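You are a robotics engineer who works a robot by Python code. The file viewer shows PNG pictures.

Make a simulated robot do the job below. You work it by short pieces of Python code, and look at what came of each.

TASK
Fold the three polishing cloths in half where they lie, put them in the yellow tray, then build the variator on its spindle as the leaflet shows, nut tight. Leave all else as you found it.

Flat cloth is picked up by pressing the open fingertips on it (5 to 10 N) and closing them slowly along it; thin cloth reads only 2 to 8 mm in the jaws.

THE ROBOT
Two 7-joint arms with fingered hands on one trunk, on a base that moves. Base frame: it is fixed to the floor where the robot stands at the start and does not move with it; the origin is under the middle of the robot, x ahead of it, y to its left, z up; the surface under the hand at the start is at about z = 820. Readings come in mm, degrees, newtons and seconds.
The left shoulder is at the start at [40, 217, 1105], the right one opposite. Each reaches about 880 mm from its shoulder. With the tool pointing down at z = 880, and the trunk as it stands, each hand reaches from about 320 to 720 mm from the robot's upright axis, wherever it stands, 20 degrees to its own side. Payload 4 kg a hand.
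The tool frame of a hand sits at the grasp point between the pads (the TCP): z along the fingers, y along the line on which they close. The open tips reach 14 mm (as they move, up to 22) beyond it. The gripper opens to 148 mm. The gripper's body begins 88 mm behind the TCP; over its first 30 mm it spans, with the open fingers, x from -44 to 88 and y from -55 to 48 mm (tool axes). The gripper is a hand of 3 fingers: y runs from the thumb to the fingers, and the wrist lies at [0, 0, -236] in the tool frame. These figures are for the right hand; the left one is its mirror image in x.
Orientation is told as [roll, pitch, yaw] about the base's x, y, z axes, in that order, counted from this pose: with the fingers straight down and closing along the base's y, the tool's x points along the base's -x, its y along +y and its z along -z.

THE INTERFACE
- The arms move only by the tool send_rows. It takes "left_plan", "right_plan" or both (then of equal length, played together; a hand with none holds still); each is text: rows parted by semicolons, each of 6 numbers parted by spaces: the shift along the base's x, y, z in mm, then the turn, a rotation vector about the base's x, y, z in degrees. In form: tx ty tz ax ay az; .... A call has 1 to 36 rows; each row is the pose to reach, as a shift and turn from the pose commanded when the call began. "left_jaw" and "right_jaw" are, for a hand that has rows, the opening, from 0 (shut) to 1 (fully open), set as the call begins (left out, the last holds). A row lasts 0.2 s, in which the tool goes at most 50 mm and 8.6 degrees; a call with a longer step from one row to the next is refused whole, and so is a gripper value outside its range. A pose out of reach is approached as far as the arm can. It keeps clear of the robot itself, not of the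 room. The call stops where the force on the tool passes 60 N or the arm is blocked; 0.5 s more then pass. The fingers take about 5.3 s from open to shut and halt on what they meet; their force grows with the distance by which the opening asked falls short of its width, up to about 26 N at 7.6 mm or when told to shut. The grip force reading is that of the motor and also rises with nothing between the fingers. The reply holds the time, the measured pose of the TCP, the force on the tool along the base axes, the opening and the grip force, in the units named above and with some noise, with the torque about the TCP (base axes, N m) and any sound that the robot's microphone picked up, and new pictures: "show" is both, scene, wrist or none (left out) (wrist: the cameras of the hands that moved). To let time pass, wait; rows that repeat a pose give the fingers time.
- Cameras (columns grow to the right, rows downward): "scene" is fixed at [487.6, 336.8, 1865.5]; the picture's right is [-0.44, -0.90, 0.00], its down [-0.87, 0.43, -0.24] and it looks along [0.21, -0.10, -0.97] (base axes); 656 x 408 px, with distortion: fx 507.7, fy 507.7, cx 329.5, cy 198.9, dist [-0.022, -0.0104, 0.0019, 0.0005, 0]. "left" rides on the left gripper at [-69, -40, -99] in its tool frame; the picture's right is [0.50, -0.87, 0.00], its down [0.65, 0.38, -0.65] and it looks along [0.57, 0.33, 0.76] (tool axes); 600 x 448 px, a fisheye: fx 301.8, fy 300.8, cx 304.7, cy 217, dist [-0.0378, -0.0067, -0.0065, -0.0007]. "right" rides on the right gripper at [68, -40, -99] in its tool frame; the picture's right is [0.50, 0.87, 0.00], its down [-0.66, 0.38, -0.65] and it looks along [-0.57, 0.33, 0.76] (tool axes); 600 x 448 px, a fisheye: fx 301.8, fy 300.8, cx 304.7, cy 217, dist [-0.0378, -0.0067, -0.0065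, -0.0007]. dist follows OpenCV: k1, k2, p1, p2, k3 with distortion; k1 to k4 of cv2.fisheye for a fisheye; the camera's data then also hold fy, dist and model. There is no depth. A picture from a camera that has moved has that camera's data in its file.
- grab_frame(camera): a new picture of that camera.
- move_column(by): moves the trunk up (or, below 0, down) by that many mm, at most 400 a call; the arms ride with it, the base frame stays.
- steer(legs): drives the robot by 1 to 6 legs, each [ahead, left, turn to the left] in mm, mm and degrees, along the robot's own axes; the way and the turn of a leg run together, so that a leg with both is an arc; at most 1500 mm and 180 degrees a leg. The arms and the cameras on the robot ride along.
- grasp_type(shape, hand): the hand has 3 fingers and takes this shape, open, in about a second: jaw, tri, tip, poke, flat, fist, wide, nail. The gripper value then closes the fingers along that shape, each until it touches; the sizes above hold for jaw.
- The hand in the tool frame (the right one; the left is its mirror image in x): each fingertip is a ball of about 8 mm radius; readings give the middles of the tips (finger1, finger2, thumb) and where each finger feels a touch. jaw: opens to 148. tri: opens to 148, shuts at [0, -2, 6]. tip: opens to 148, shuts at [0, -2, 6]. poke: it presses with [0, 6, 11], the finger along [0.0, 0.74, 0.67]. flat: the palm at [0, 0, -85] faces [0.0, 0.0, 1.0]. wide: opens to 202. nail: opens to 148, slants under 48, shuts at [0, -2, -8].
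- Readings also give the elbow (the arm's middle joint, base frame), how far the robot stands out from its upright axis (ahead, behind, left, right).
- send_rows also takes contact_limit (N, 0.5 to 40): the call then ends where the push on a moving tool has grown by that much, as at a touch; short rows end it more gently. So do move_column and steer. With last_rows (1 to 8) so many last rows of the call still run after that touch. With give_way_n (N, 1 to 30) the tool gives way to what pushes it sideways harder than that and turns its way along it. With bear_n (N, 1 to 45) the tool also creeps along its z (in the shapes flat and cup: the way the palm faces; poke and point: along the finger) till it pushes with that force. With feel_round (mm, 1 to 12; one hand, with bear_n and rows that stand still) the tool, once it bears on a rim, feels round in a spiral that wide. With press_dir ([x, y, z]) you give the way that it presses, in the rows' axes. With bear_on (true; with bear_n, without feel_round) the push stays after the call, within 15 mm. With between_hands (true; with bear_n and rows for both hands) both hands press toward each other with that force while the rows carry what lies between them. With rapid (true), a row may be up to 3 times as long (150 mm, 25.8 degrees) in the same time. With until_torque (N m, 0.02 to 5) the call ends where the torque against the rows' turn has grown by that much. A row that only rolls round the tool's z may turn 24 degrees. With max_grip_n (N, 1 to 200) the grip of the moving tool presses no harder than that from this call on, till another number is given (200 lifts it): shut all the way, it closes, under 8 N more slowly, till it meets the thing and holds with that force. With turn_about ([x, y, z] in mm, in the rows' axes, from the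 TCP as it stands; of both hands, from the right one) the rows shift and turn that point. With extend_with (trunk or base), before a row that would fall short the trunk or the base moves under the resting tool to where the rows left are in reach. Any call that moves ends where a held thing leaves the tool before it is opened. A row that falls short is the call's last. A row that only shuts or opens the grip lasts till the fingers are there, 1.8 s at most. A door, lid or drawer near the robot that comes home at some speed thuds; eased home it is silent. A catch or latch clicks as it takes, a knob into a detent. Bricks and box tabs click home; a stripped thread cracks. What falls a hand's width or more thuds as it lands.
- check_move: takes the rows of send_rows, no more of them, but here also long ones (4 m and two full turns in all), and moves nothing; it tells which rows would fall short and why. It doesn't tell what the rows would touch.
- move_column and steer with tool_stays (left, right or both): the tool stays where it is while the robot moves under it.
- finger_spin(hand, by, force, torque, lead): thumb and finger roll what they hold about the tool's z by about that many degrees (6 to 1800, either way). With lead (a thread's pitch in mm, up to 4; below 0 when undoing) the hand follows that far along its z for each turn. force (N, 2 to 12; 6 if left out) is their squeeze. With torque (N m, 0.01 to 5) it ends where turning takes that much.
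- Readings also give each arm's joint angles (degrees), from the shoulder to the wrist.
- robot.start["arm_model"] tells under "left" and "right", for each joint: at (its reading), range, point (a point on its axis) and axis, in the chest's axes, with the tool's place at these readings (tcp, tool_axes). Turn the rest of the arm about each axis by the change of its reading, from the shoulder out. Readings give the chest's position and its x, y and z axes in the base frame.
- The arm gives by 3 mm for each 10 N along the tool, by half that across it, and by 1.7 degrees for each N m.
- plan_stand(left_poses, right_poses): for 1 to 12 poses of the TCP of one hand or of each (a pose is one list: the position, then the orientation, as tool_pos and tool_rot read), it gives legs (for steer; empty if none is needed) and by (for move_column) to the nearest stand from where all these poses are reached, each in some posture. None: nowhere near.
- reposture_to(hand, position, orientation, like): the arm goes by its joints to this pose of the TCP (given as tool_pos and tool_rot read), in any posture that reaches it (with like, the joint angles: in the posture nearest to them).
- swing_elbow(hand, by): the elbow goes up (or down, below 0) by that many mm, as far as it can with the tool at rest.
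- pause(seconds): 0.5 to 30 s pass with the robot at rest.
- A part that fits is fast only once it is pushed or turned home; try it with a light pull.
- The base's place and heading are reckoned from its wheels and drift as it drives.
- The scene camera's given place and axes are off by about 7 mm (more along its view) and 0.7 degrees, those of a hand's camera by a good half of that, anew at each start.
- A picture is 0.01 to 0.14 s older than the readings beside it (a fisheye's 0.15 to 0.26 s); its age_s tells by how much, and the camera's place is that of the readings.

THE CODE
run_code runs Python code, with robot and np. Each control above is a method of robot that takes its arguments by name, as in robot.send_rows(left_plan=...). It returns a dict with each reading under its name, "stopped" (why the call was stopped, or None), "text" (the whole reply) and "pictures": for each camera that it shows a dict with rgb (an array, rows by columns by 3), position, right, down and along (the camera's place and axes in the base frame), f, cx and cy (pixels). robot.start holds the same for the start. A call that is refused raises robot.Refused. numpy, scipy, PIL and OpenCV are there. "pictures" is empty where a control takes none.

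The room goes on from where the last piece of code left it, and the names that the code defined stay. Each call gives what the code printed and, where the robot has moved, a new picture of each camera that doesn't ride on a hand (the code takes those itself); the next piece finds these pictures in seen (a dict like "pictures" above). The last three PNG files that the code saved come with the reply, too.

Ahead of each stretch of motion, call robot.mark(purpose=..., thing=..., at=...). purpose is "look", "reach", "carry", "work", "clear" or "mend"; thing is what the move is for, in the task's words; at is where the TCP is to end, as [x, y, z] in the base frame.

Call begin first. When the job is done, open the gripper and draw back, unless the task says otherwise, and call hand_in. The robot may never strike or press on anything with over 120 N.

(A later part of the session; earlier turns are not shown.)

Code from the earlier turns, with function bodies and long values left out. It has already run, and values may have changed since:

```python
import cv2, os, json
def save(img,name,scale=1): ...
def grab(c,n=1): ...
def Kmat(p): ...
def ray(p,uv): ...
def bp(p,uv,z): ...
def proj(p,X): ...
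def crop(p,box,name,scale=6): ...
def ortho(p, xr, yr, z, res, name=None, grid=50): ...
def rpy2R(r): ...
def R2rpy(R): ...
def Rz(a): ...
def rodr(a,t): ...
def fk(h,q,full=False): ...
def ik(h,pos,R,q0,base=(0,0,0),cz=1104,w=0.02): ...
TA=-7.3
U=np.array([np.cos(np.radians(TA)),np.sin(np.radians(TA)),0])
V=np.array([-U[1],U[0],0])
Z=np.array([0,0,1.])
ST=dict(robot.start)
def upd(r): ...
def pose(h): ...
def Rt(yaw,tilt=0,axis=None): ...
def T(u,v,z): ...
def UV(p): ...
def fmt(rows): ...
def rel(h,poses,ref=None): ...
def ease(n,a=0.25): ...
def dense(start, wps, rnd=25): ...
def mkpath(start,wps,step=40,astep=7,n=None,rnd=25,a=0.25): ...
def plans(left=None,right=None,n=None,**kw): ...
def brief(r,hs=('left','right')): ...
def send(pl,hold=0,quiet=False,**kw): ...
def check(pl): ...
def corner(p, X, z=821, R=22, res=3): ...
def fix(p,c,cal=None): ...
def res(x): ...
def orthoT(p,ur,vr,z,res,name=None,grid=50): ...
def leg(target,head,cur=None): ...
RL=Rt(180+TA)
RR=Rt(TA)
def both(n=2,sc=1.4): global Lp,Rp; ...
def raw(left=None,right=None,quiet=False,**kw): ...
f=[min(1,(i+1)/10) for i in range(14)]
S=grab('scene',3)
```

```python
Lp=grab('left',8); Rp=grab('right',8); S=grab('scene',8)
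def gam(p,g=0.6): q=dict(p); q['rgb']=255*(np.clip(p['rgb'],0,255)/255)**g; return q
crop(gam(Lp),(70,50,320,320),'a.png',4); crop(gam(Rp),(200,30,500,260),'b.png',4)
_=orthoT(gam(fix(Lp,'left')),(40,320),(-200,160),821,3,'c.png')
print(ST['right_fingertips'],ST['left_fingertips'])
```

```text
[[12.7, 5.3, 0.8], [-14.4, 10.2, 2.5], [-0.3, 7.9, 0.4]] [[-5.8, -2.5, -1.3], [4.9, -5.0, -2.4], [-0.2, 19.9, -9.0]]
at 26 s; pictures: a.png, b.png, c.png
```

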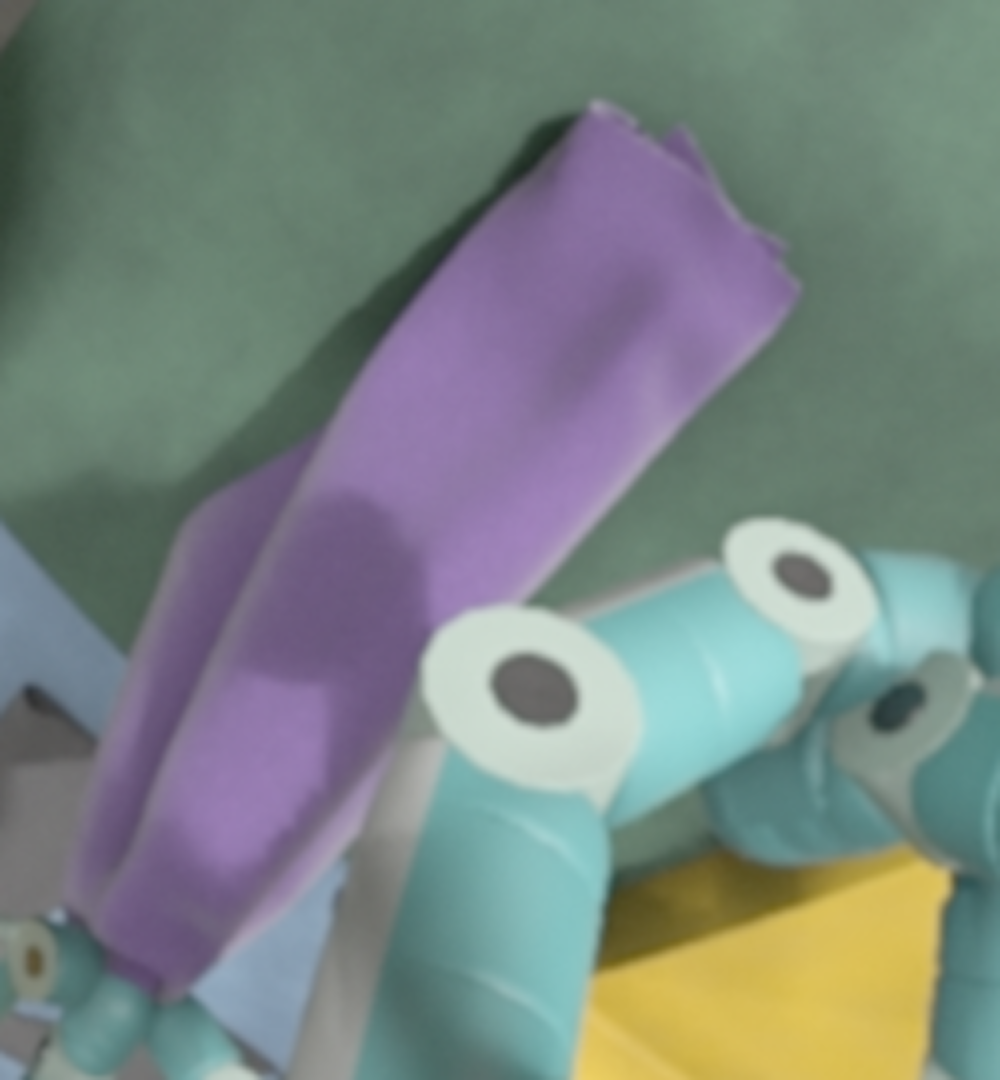

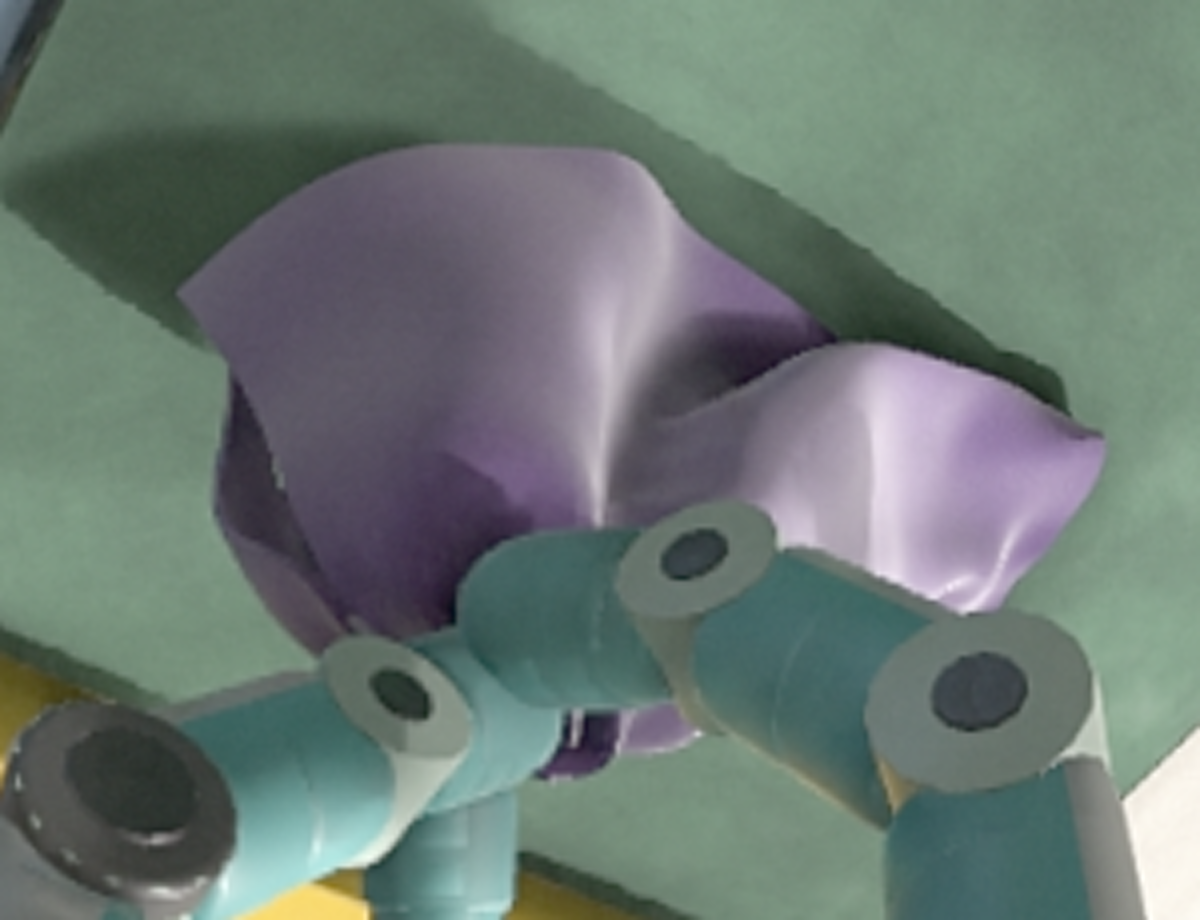

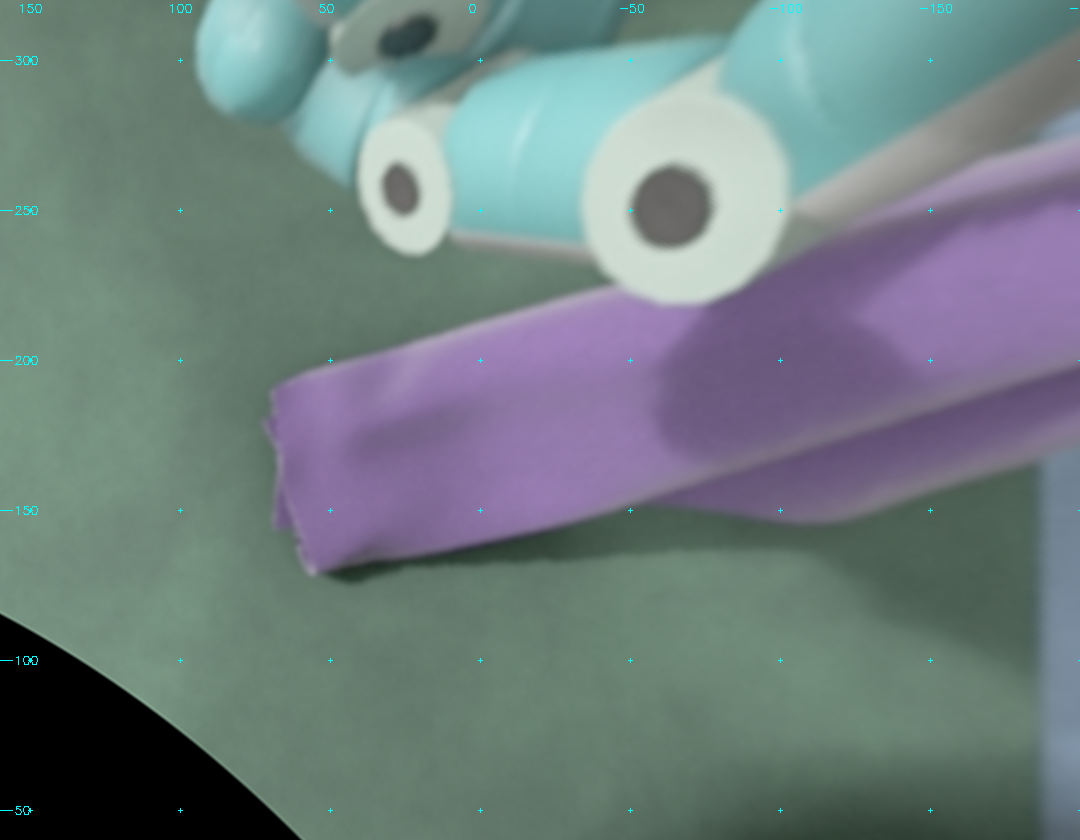

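```python
robot.mark(purpose='mend',thing='purple polishing cloth',at=T(205,112,868).round().tolist())
r=send(plans(left=[(T(205,112,868),Rt(180+TA,25,U))],n=9),left_jaw=0.41)
Lp=grab('left',8)
save(gam(Lp)['rgb'],'a.png',2)
c=proj(fix(Lp,'left'),T(160,62,825)).astype(int); print(c)
crop(gam(Lp),(max(c[0]-120,0),max(c[1]-90,0),c[0]+120,c[1]+110),'b.png',5)
```

```text
t 28.8 stopped None
  left [622.6, 33.8, 867.9] [25.0, 0.0, 172.9] F [5.8, 2.6, 1.7] T [-0.34, 0.86, -0.39] open 61.5 grip 0.2 q [75.1, 43.3, -73.5, 113.5, -115.6, 91.2, 130.8]
  extra {"left joints allow a turn about the tool's z of": [300.0, -70.0]}
[221 115]
at 29 s; pictures: scene, a.png, b.png
```

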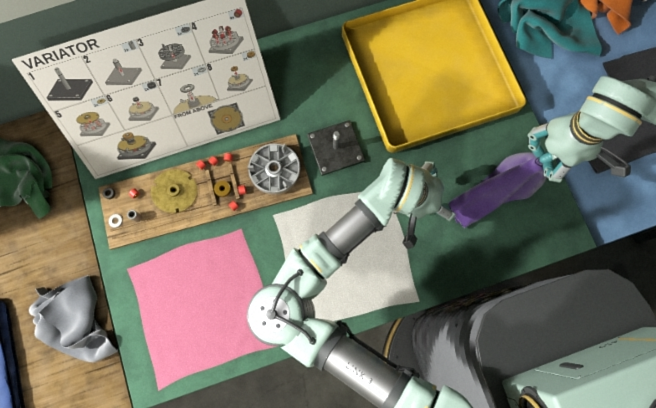

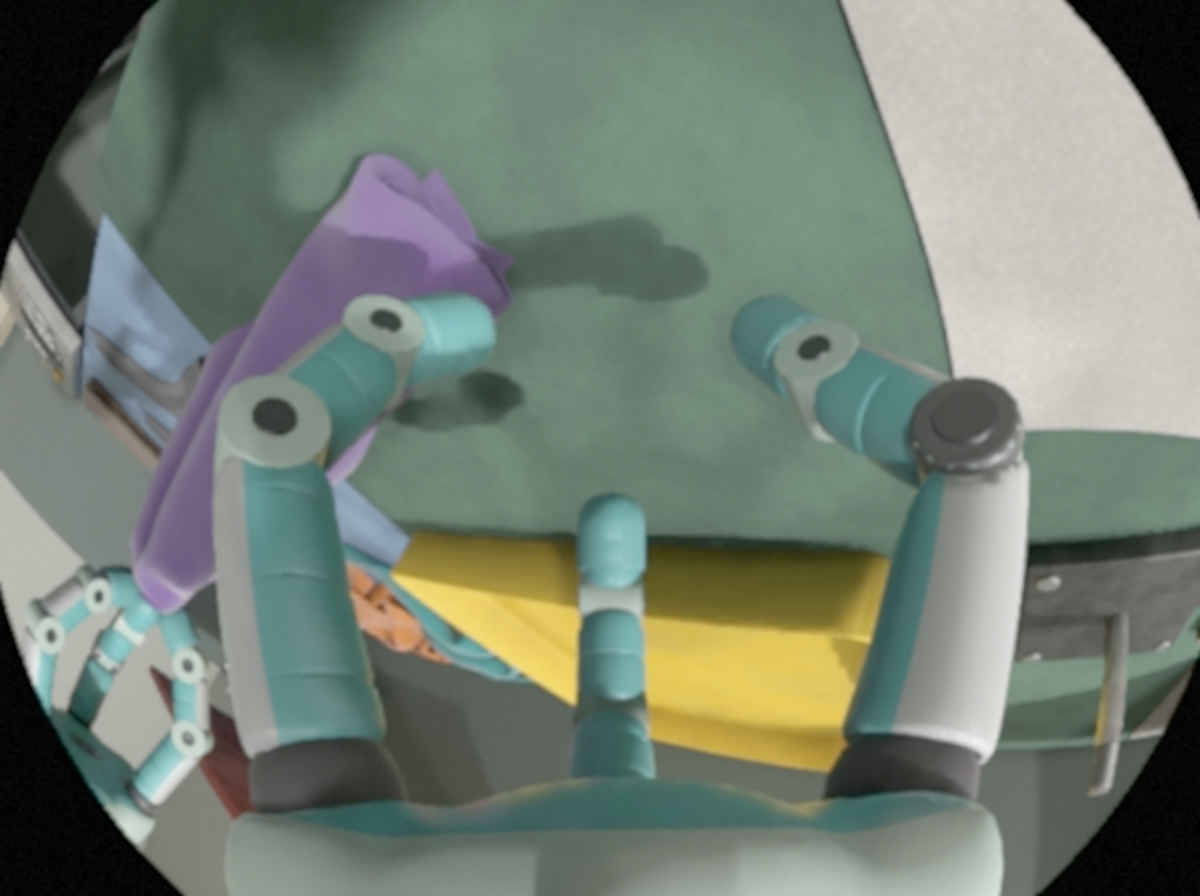

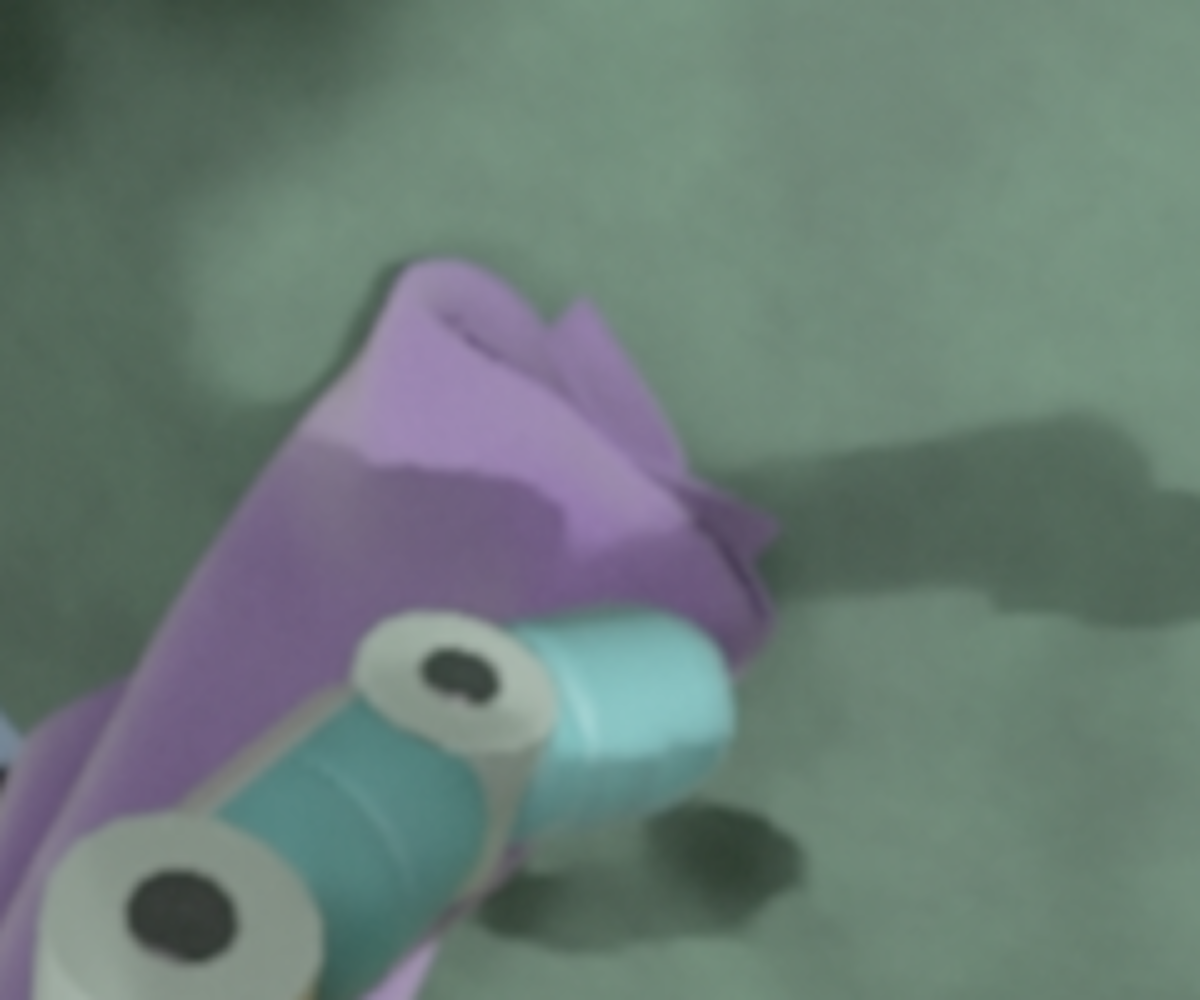

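```python
Lp=grab('left',30)
def sharp(p,box,name,scale=8,amt=2.0,sig=1.5,g=0.8,clahe=True):
    im=np.clip(p['rgb'],0,255).astype(np.float32)
    im=im+amt*(im-cv2.GaussianBlur(im,(0,0),sig))
    im=im[box[1]:box[3],box[0]:box[2]]
    lo,hi=np.percentile(im,0.3),np.percentile(im,99.7)
    im=255*np.clip((im-lo)/(hi-lo),0,1)**g
    save(cv2.resize(im,None,fx=scale,fy=scale,interpolation=cv2.INTER_CUBIC).clip(0,255),name)
sharp(Lp,(160,65,270,165),'a.png',11,amt=3,sig=2)
S=grab('scene',10); sharp(S,(435,140,565,240),'b.png',9,amt=1)
```

```text
at 29 s; pictures: a.png, b.png
```

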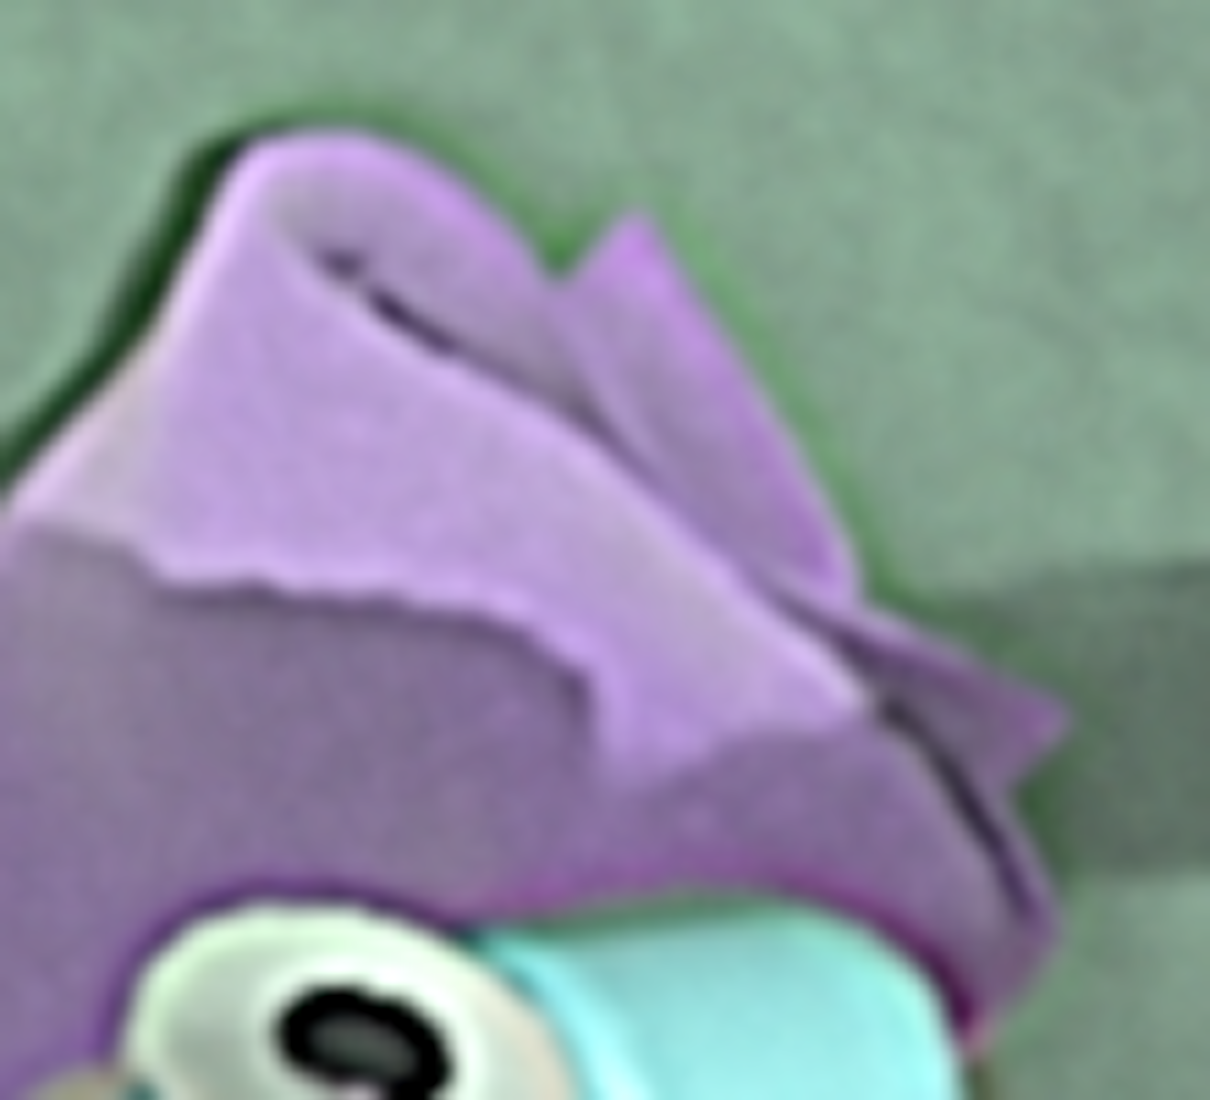

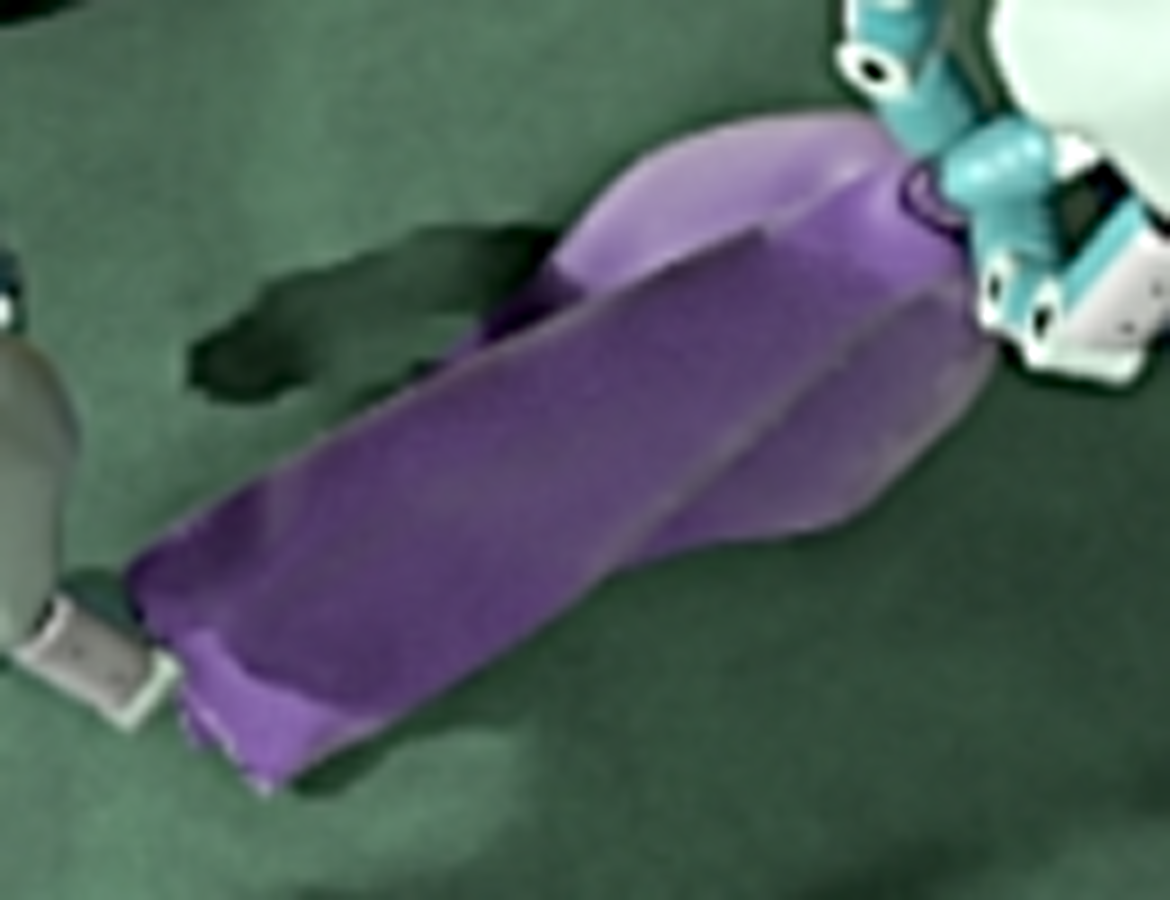

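```python
pl=fix(Lp,'left')
print(UV(bp(pl,[(160+640/11,65+210/11),(160+1072/11,65+720/11)],821.5)))
robot.mark(purpose='mend',thing='purple polishing cloth',at=T(164,85,865).round().tolist())
r=send(plans(left=[(T(164,88,866),Rt(180+TA,-4,U))],right=[(T(170,-112,992),RR)],n=9),left_jaw=0.18)
Lp=grab('left',8); Rp=grab('right',3)
save(np.hstack([gam(Lp)['rgb'],gam(Rp)['rgb']]),'w.png',1.4)
_=orthoT(gam(fix(Lp,'left')),(90,240),(-20,130),821.5,6,'a.png',grid=10)
print(ST['left_fingertips'])
```

```text
[[143.51524021  71.65227627]
 [179.02541003  74.89505375]]
t 31.2 stopped None
  left [579.7, 13.9, 866.2] [-3.8, 0.2, 172.5] F [4.8, 2.9, 1.9] T [-0.6, 0.79, 0.02] open 26.9 grip 0.1 q [90.3, 24.6, -90.7, 115.9, -128.0, 114.1, 143.5]
  right [559.6, -185.3, 991.7] [0.1, 0.0, -7.4] F [0.6, -0.2, -0.3] T [0.07, 0.1, 0.0] open 7.8 grip 26.2 q [103.8, 33.1, -83.9, 114.4, -115.0, 120.2, 132.0]
  extra {"left joints allow a turn about the tool's z of": [320.0, -50.0], "right joints allow a turn about the tool's z of": [70.0, -300.0]}
[[-18.2, 10.1, 5.0], [18.2, 10.9, 5.5], [-0.1, -20.6, 6.5]]
at 31 s; pictures: scene, w.png, a.png
```

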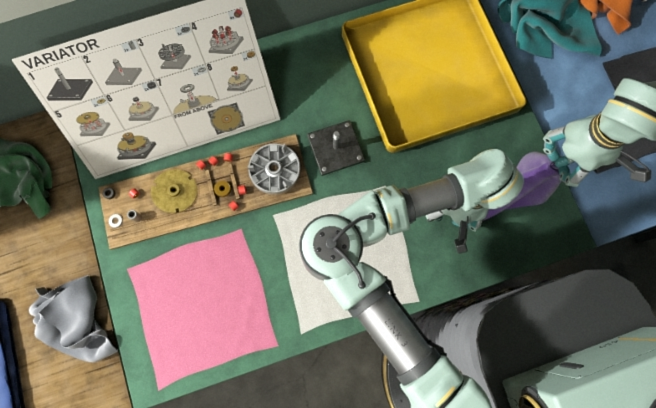

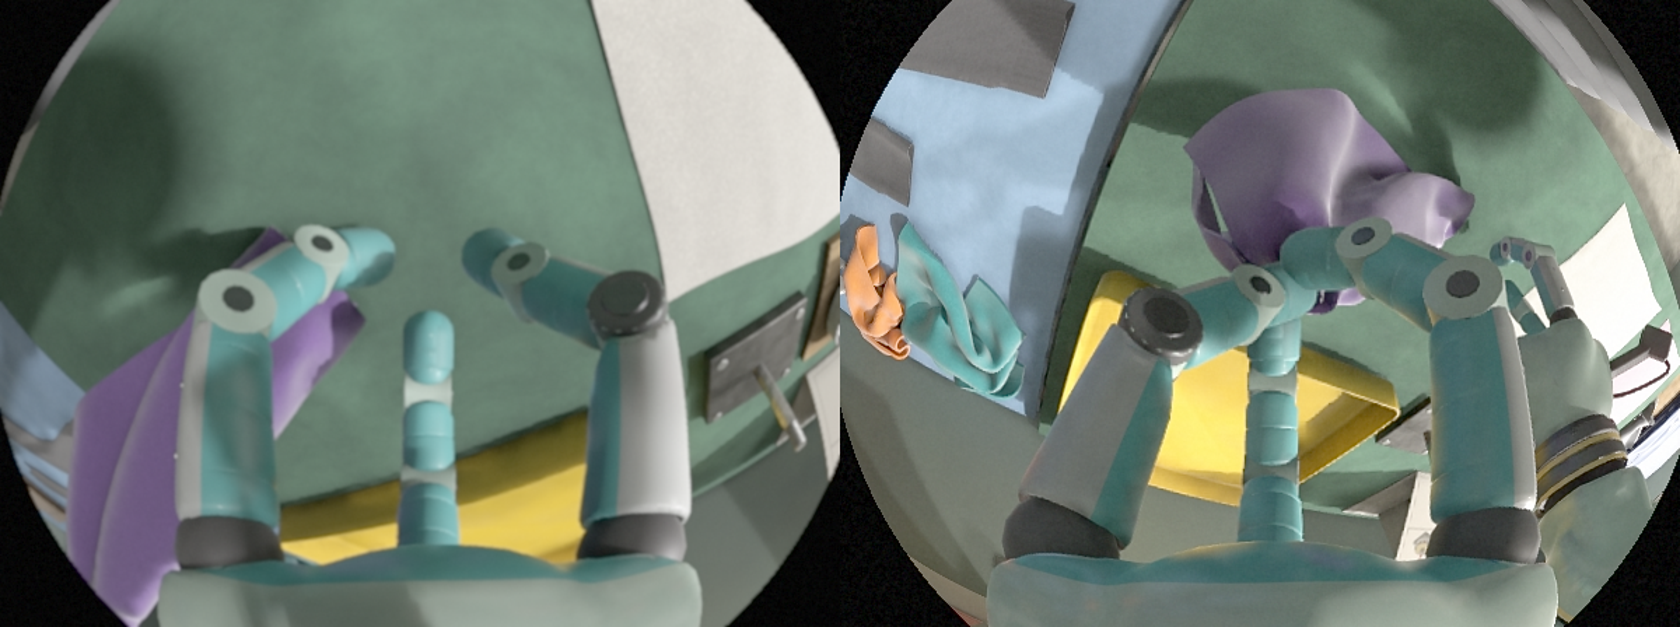

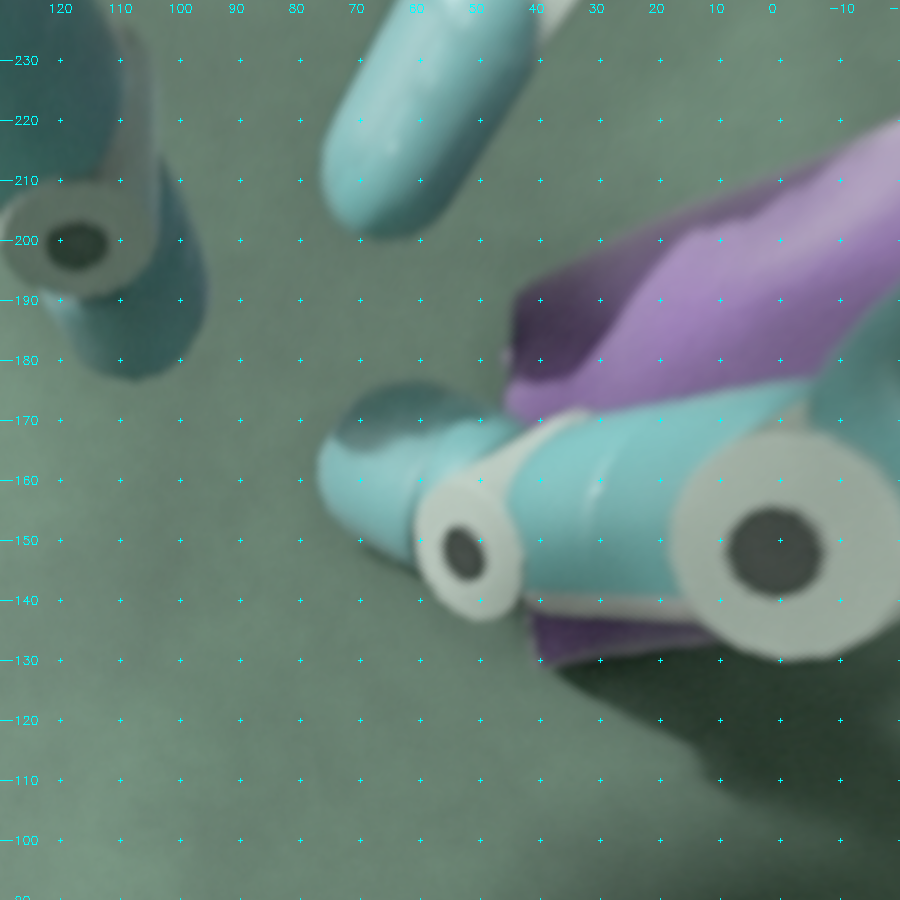

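```python
robot.mark(purpose='mend',thing='purple polishing cloth',at=T(161,30,880).round().tolist())
r=send(plans(left=[(T(161,45,880),RL)],right=[(T(166,-160,915),RR)],n=9),left_jaw=0.27)
Lp=grab('left',8); Rp=grab('right',3)
save(np.hstack([gam(Lp)['rgb'],gam(Rp)['rgb']]),'w.png',1.4)
_=orthoT(gam(fix(Lp,'left')),(90,240),(-70,100),826,6,'a.png',grid=10)
_=orthoT(gam(fix(Rp,'right')),(60,260),(-200,100),826,4,'b.png',grid=20)
```

```text
t 33.6 stopped None
  left [570.9, -28.3, 880.3] [-0.2, -0.2, 172.5] F [4.3, 2.5, 1.9] T [-0.55, 0.71, -0.01] open 39.2 grip 0.0 q [89.6, 20.1, -87.1, 113.5, -126.6, 113.6, 145.9]
  right [549.9, -232.2, 915.0] [0.1, 0.0, -7.4] F [0.2, 0.1, 0.3] T [0.0, 0.04, 0.03] open 7.8 grip 25.6 q [95.5, 41.6, -87.5, 120.9, -121.1, 113.8, 132.2]
  extra {"left joints allow a turn about the tool's z of": [330.0, -50.0], "right joints allow a turn about the tool's z of": [70.0, -310.0]}
at 34 s; pictures: scene, w.png, a.png, b.png
```

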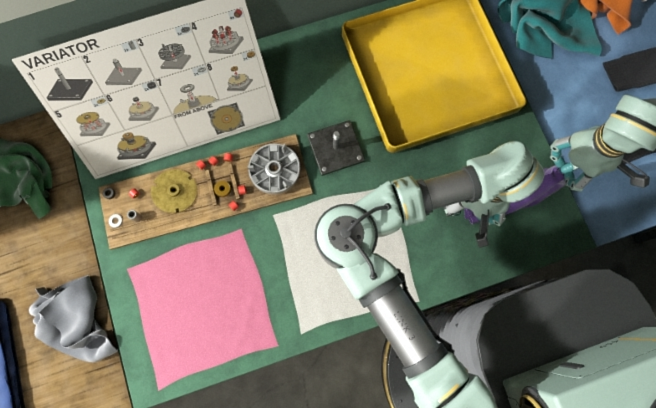

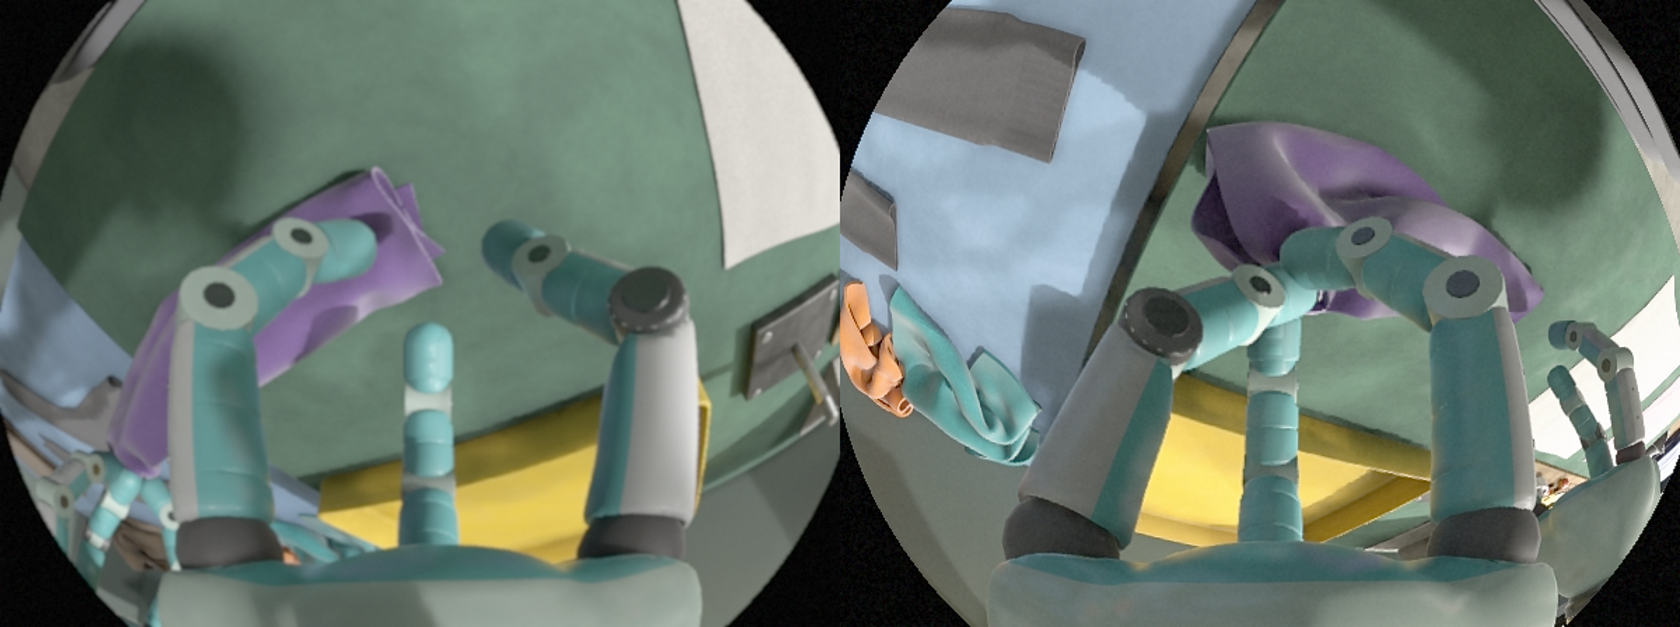

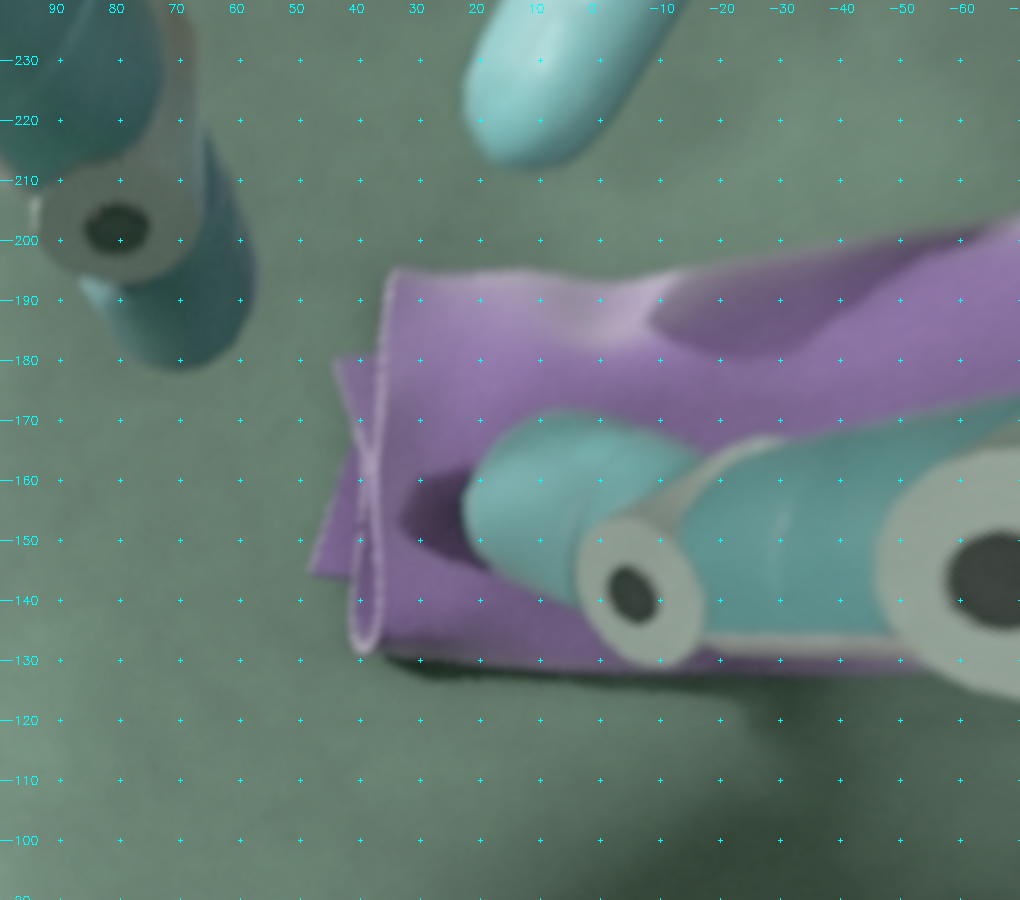

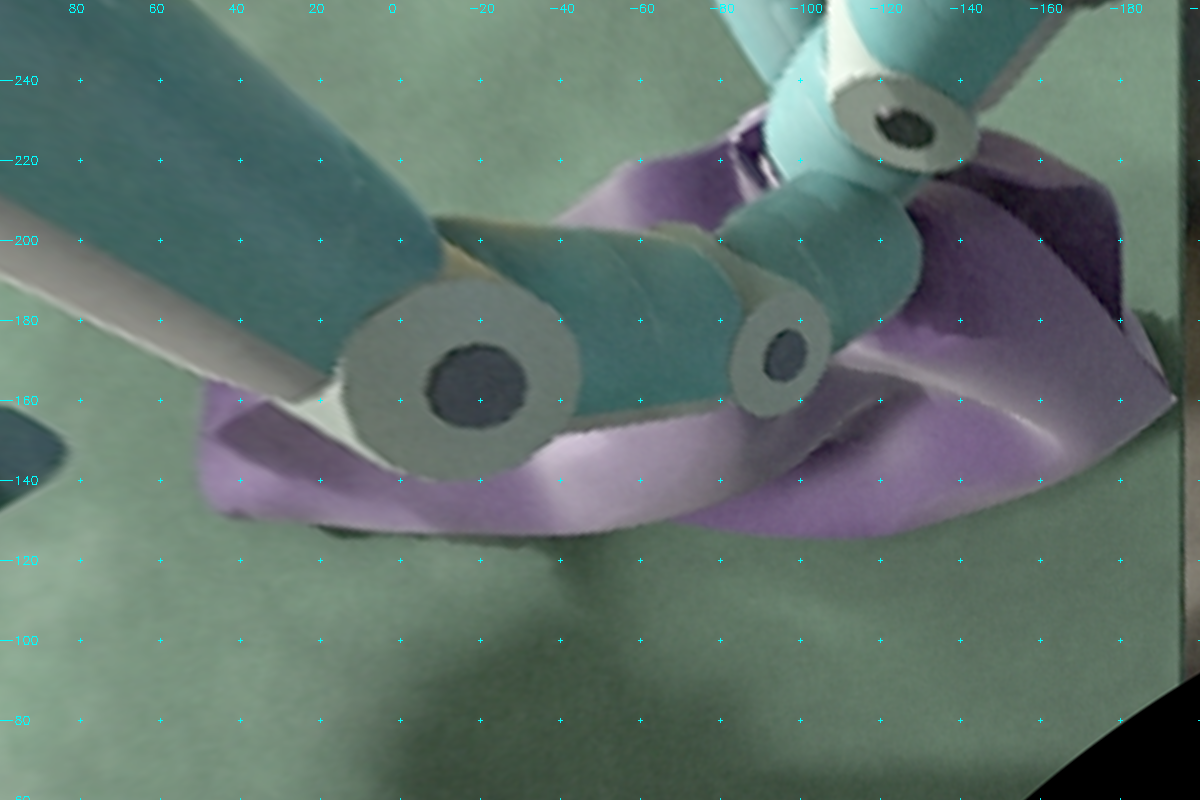

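```python
robot.mark(purpose='mend',thing='purple polishing cloth',at=T(162,0,838).round().tolist())
r=send(plans(left=[(T(162,0,866),RL),(T(162,0,843),RL)],step=15,rnd=15),hold=6,bear_n=9)
both(3)
```

```text
t 36.0 stopped None
  left [566.3, -73.0, 850.8] [0.1, -0.1, 173.0] F [5.2, 2.4, 2.3] T [-0.52, 0.85, -0.01] open 39.2 grip 0.1 q [86.3, 13.3, -88.6, 108.3, -129.8, 111.6, 149.0]
  extra {'left_mean force': [5.07, 2.28, 1.95], 'right_mean force': [0.27, 0.21, 0.05], "left joints allow a turn about the tool's z of": [330.0, -50.0]}
at 36 s; pictures: scene, w.png
```

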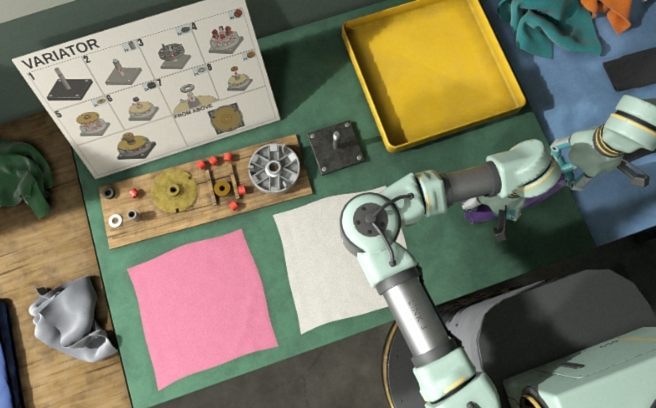

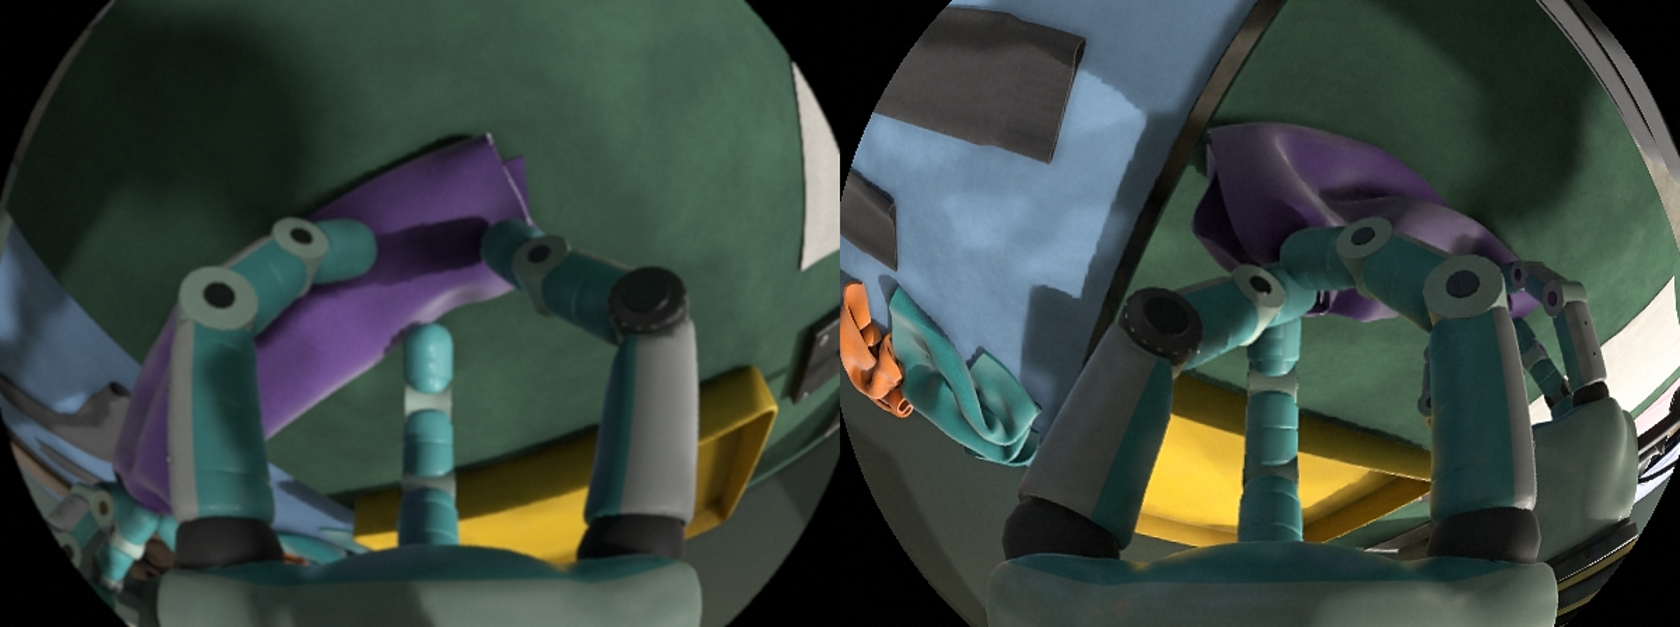

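```python
r=raw(left=[(0,0,0)]*8,bear_n=9)
both(3)
```

```text
t 38.1 stopped None
  left [566.3, -72.9, 840.7] [0.1, -0.1, 173.0] F [4.7, 2.6, 3.4] T [-0.53, 0.77, 0.0] open 39.2 grip 0.0 q [85.2, 13.3, -89.3, 108.2, -130.7, 110.8, 149.2]
  extra {'left_mean force': [4.78, 2.29, 2.48], 'right_mean force': [0.17, 0.19, 0.09], "left joints allow a turn about the tool's z of": [330.0, -50.0]}
at 38 s; pictures: scene, w.png
```

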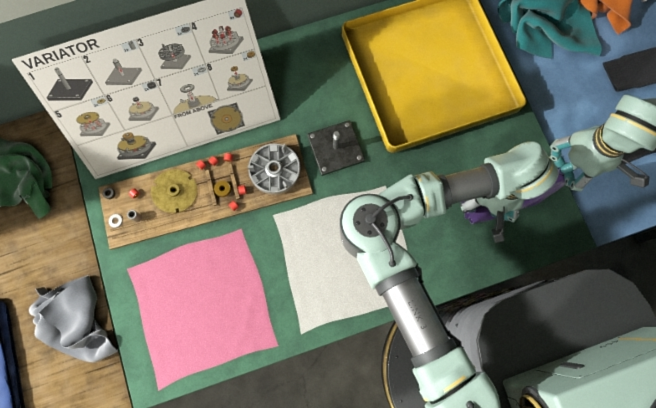

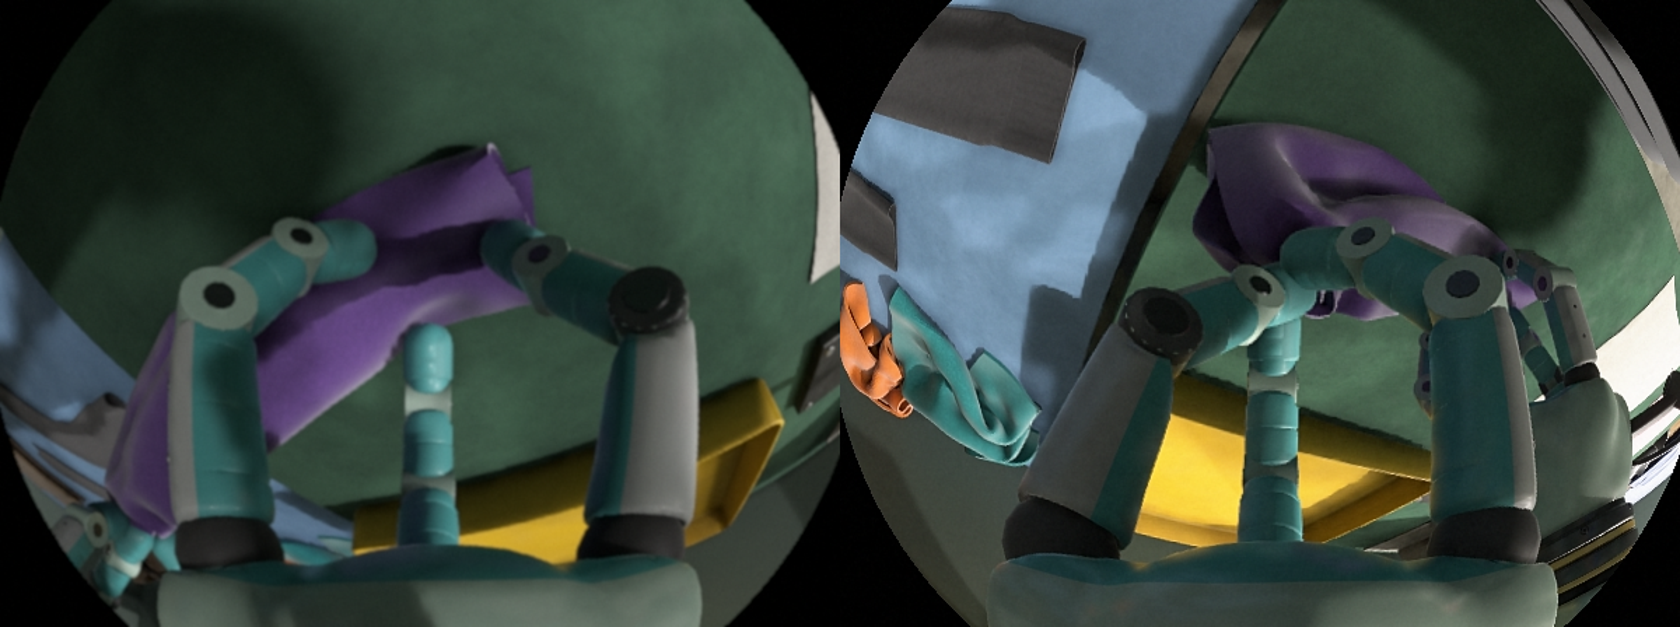

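```python
Lp=grab('left',12); Rp=grab('right',8)
sharp(Lp,(170,80,420,290),'a.png',5,amt=1.5,sig=2,g=0.6)
_=orthoT(gam(fix(Lp,'left')),(100,230),(-80,70),826,6,'b.png',grid=10)
sharp(Rp,(400,120,560,290),'c.png',5,amt=0.5,sig=2,g=0.6)
```

```text
at 38 s; pictures: a.png, b.png, c.png
```

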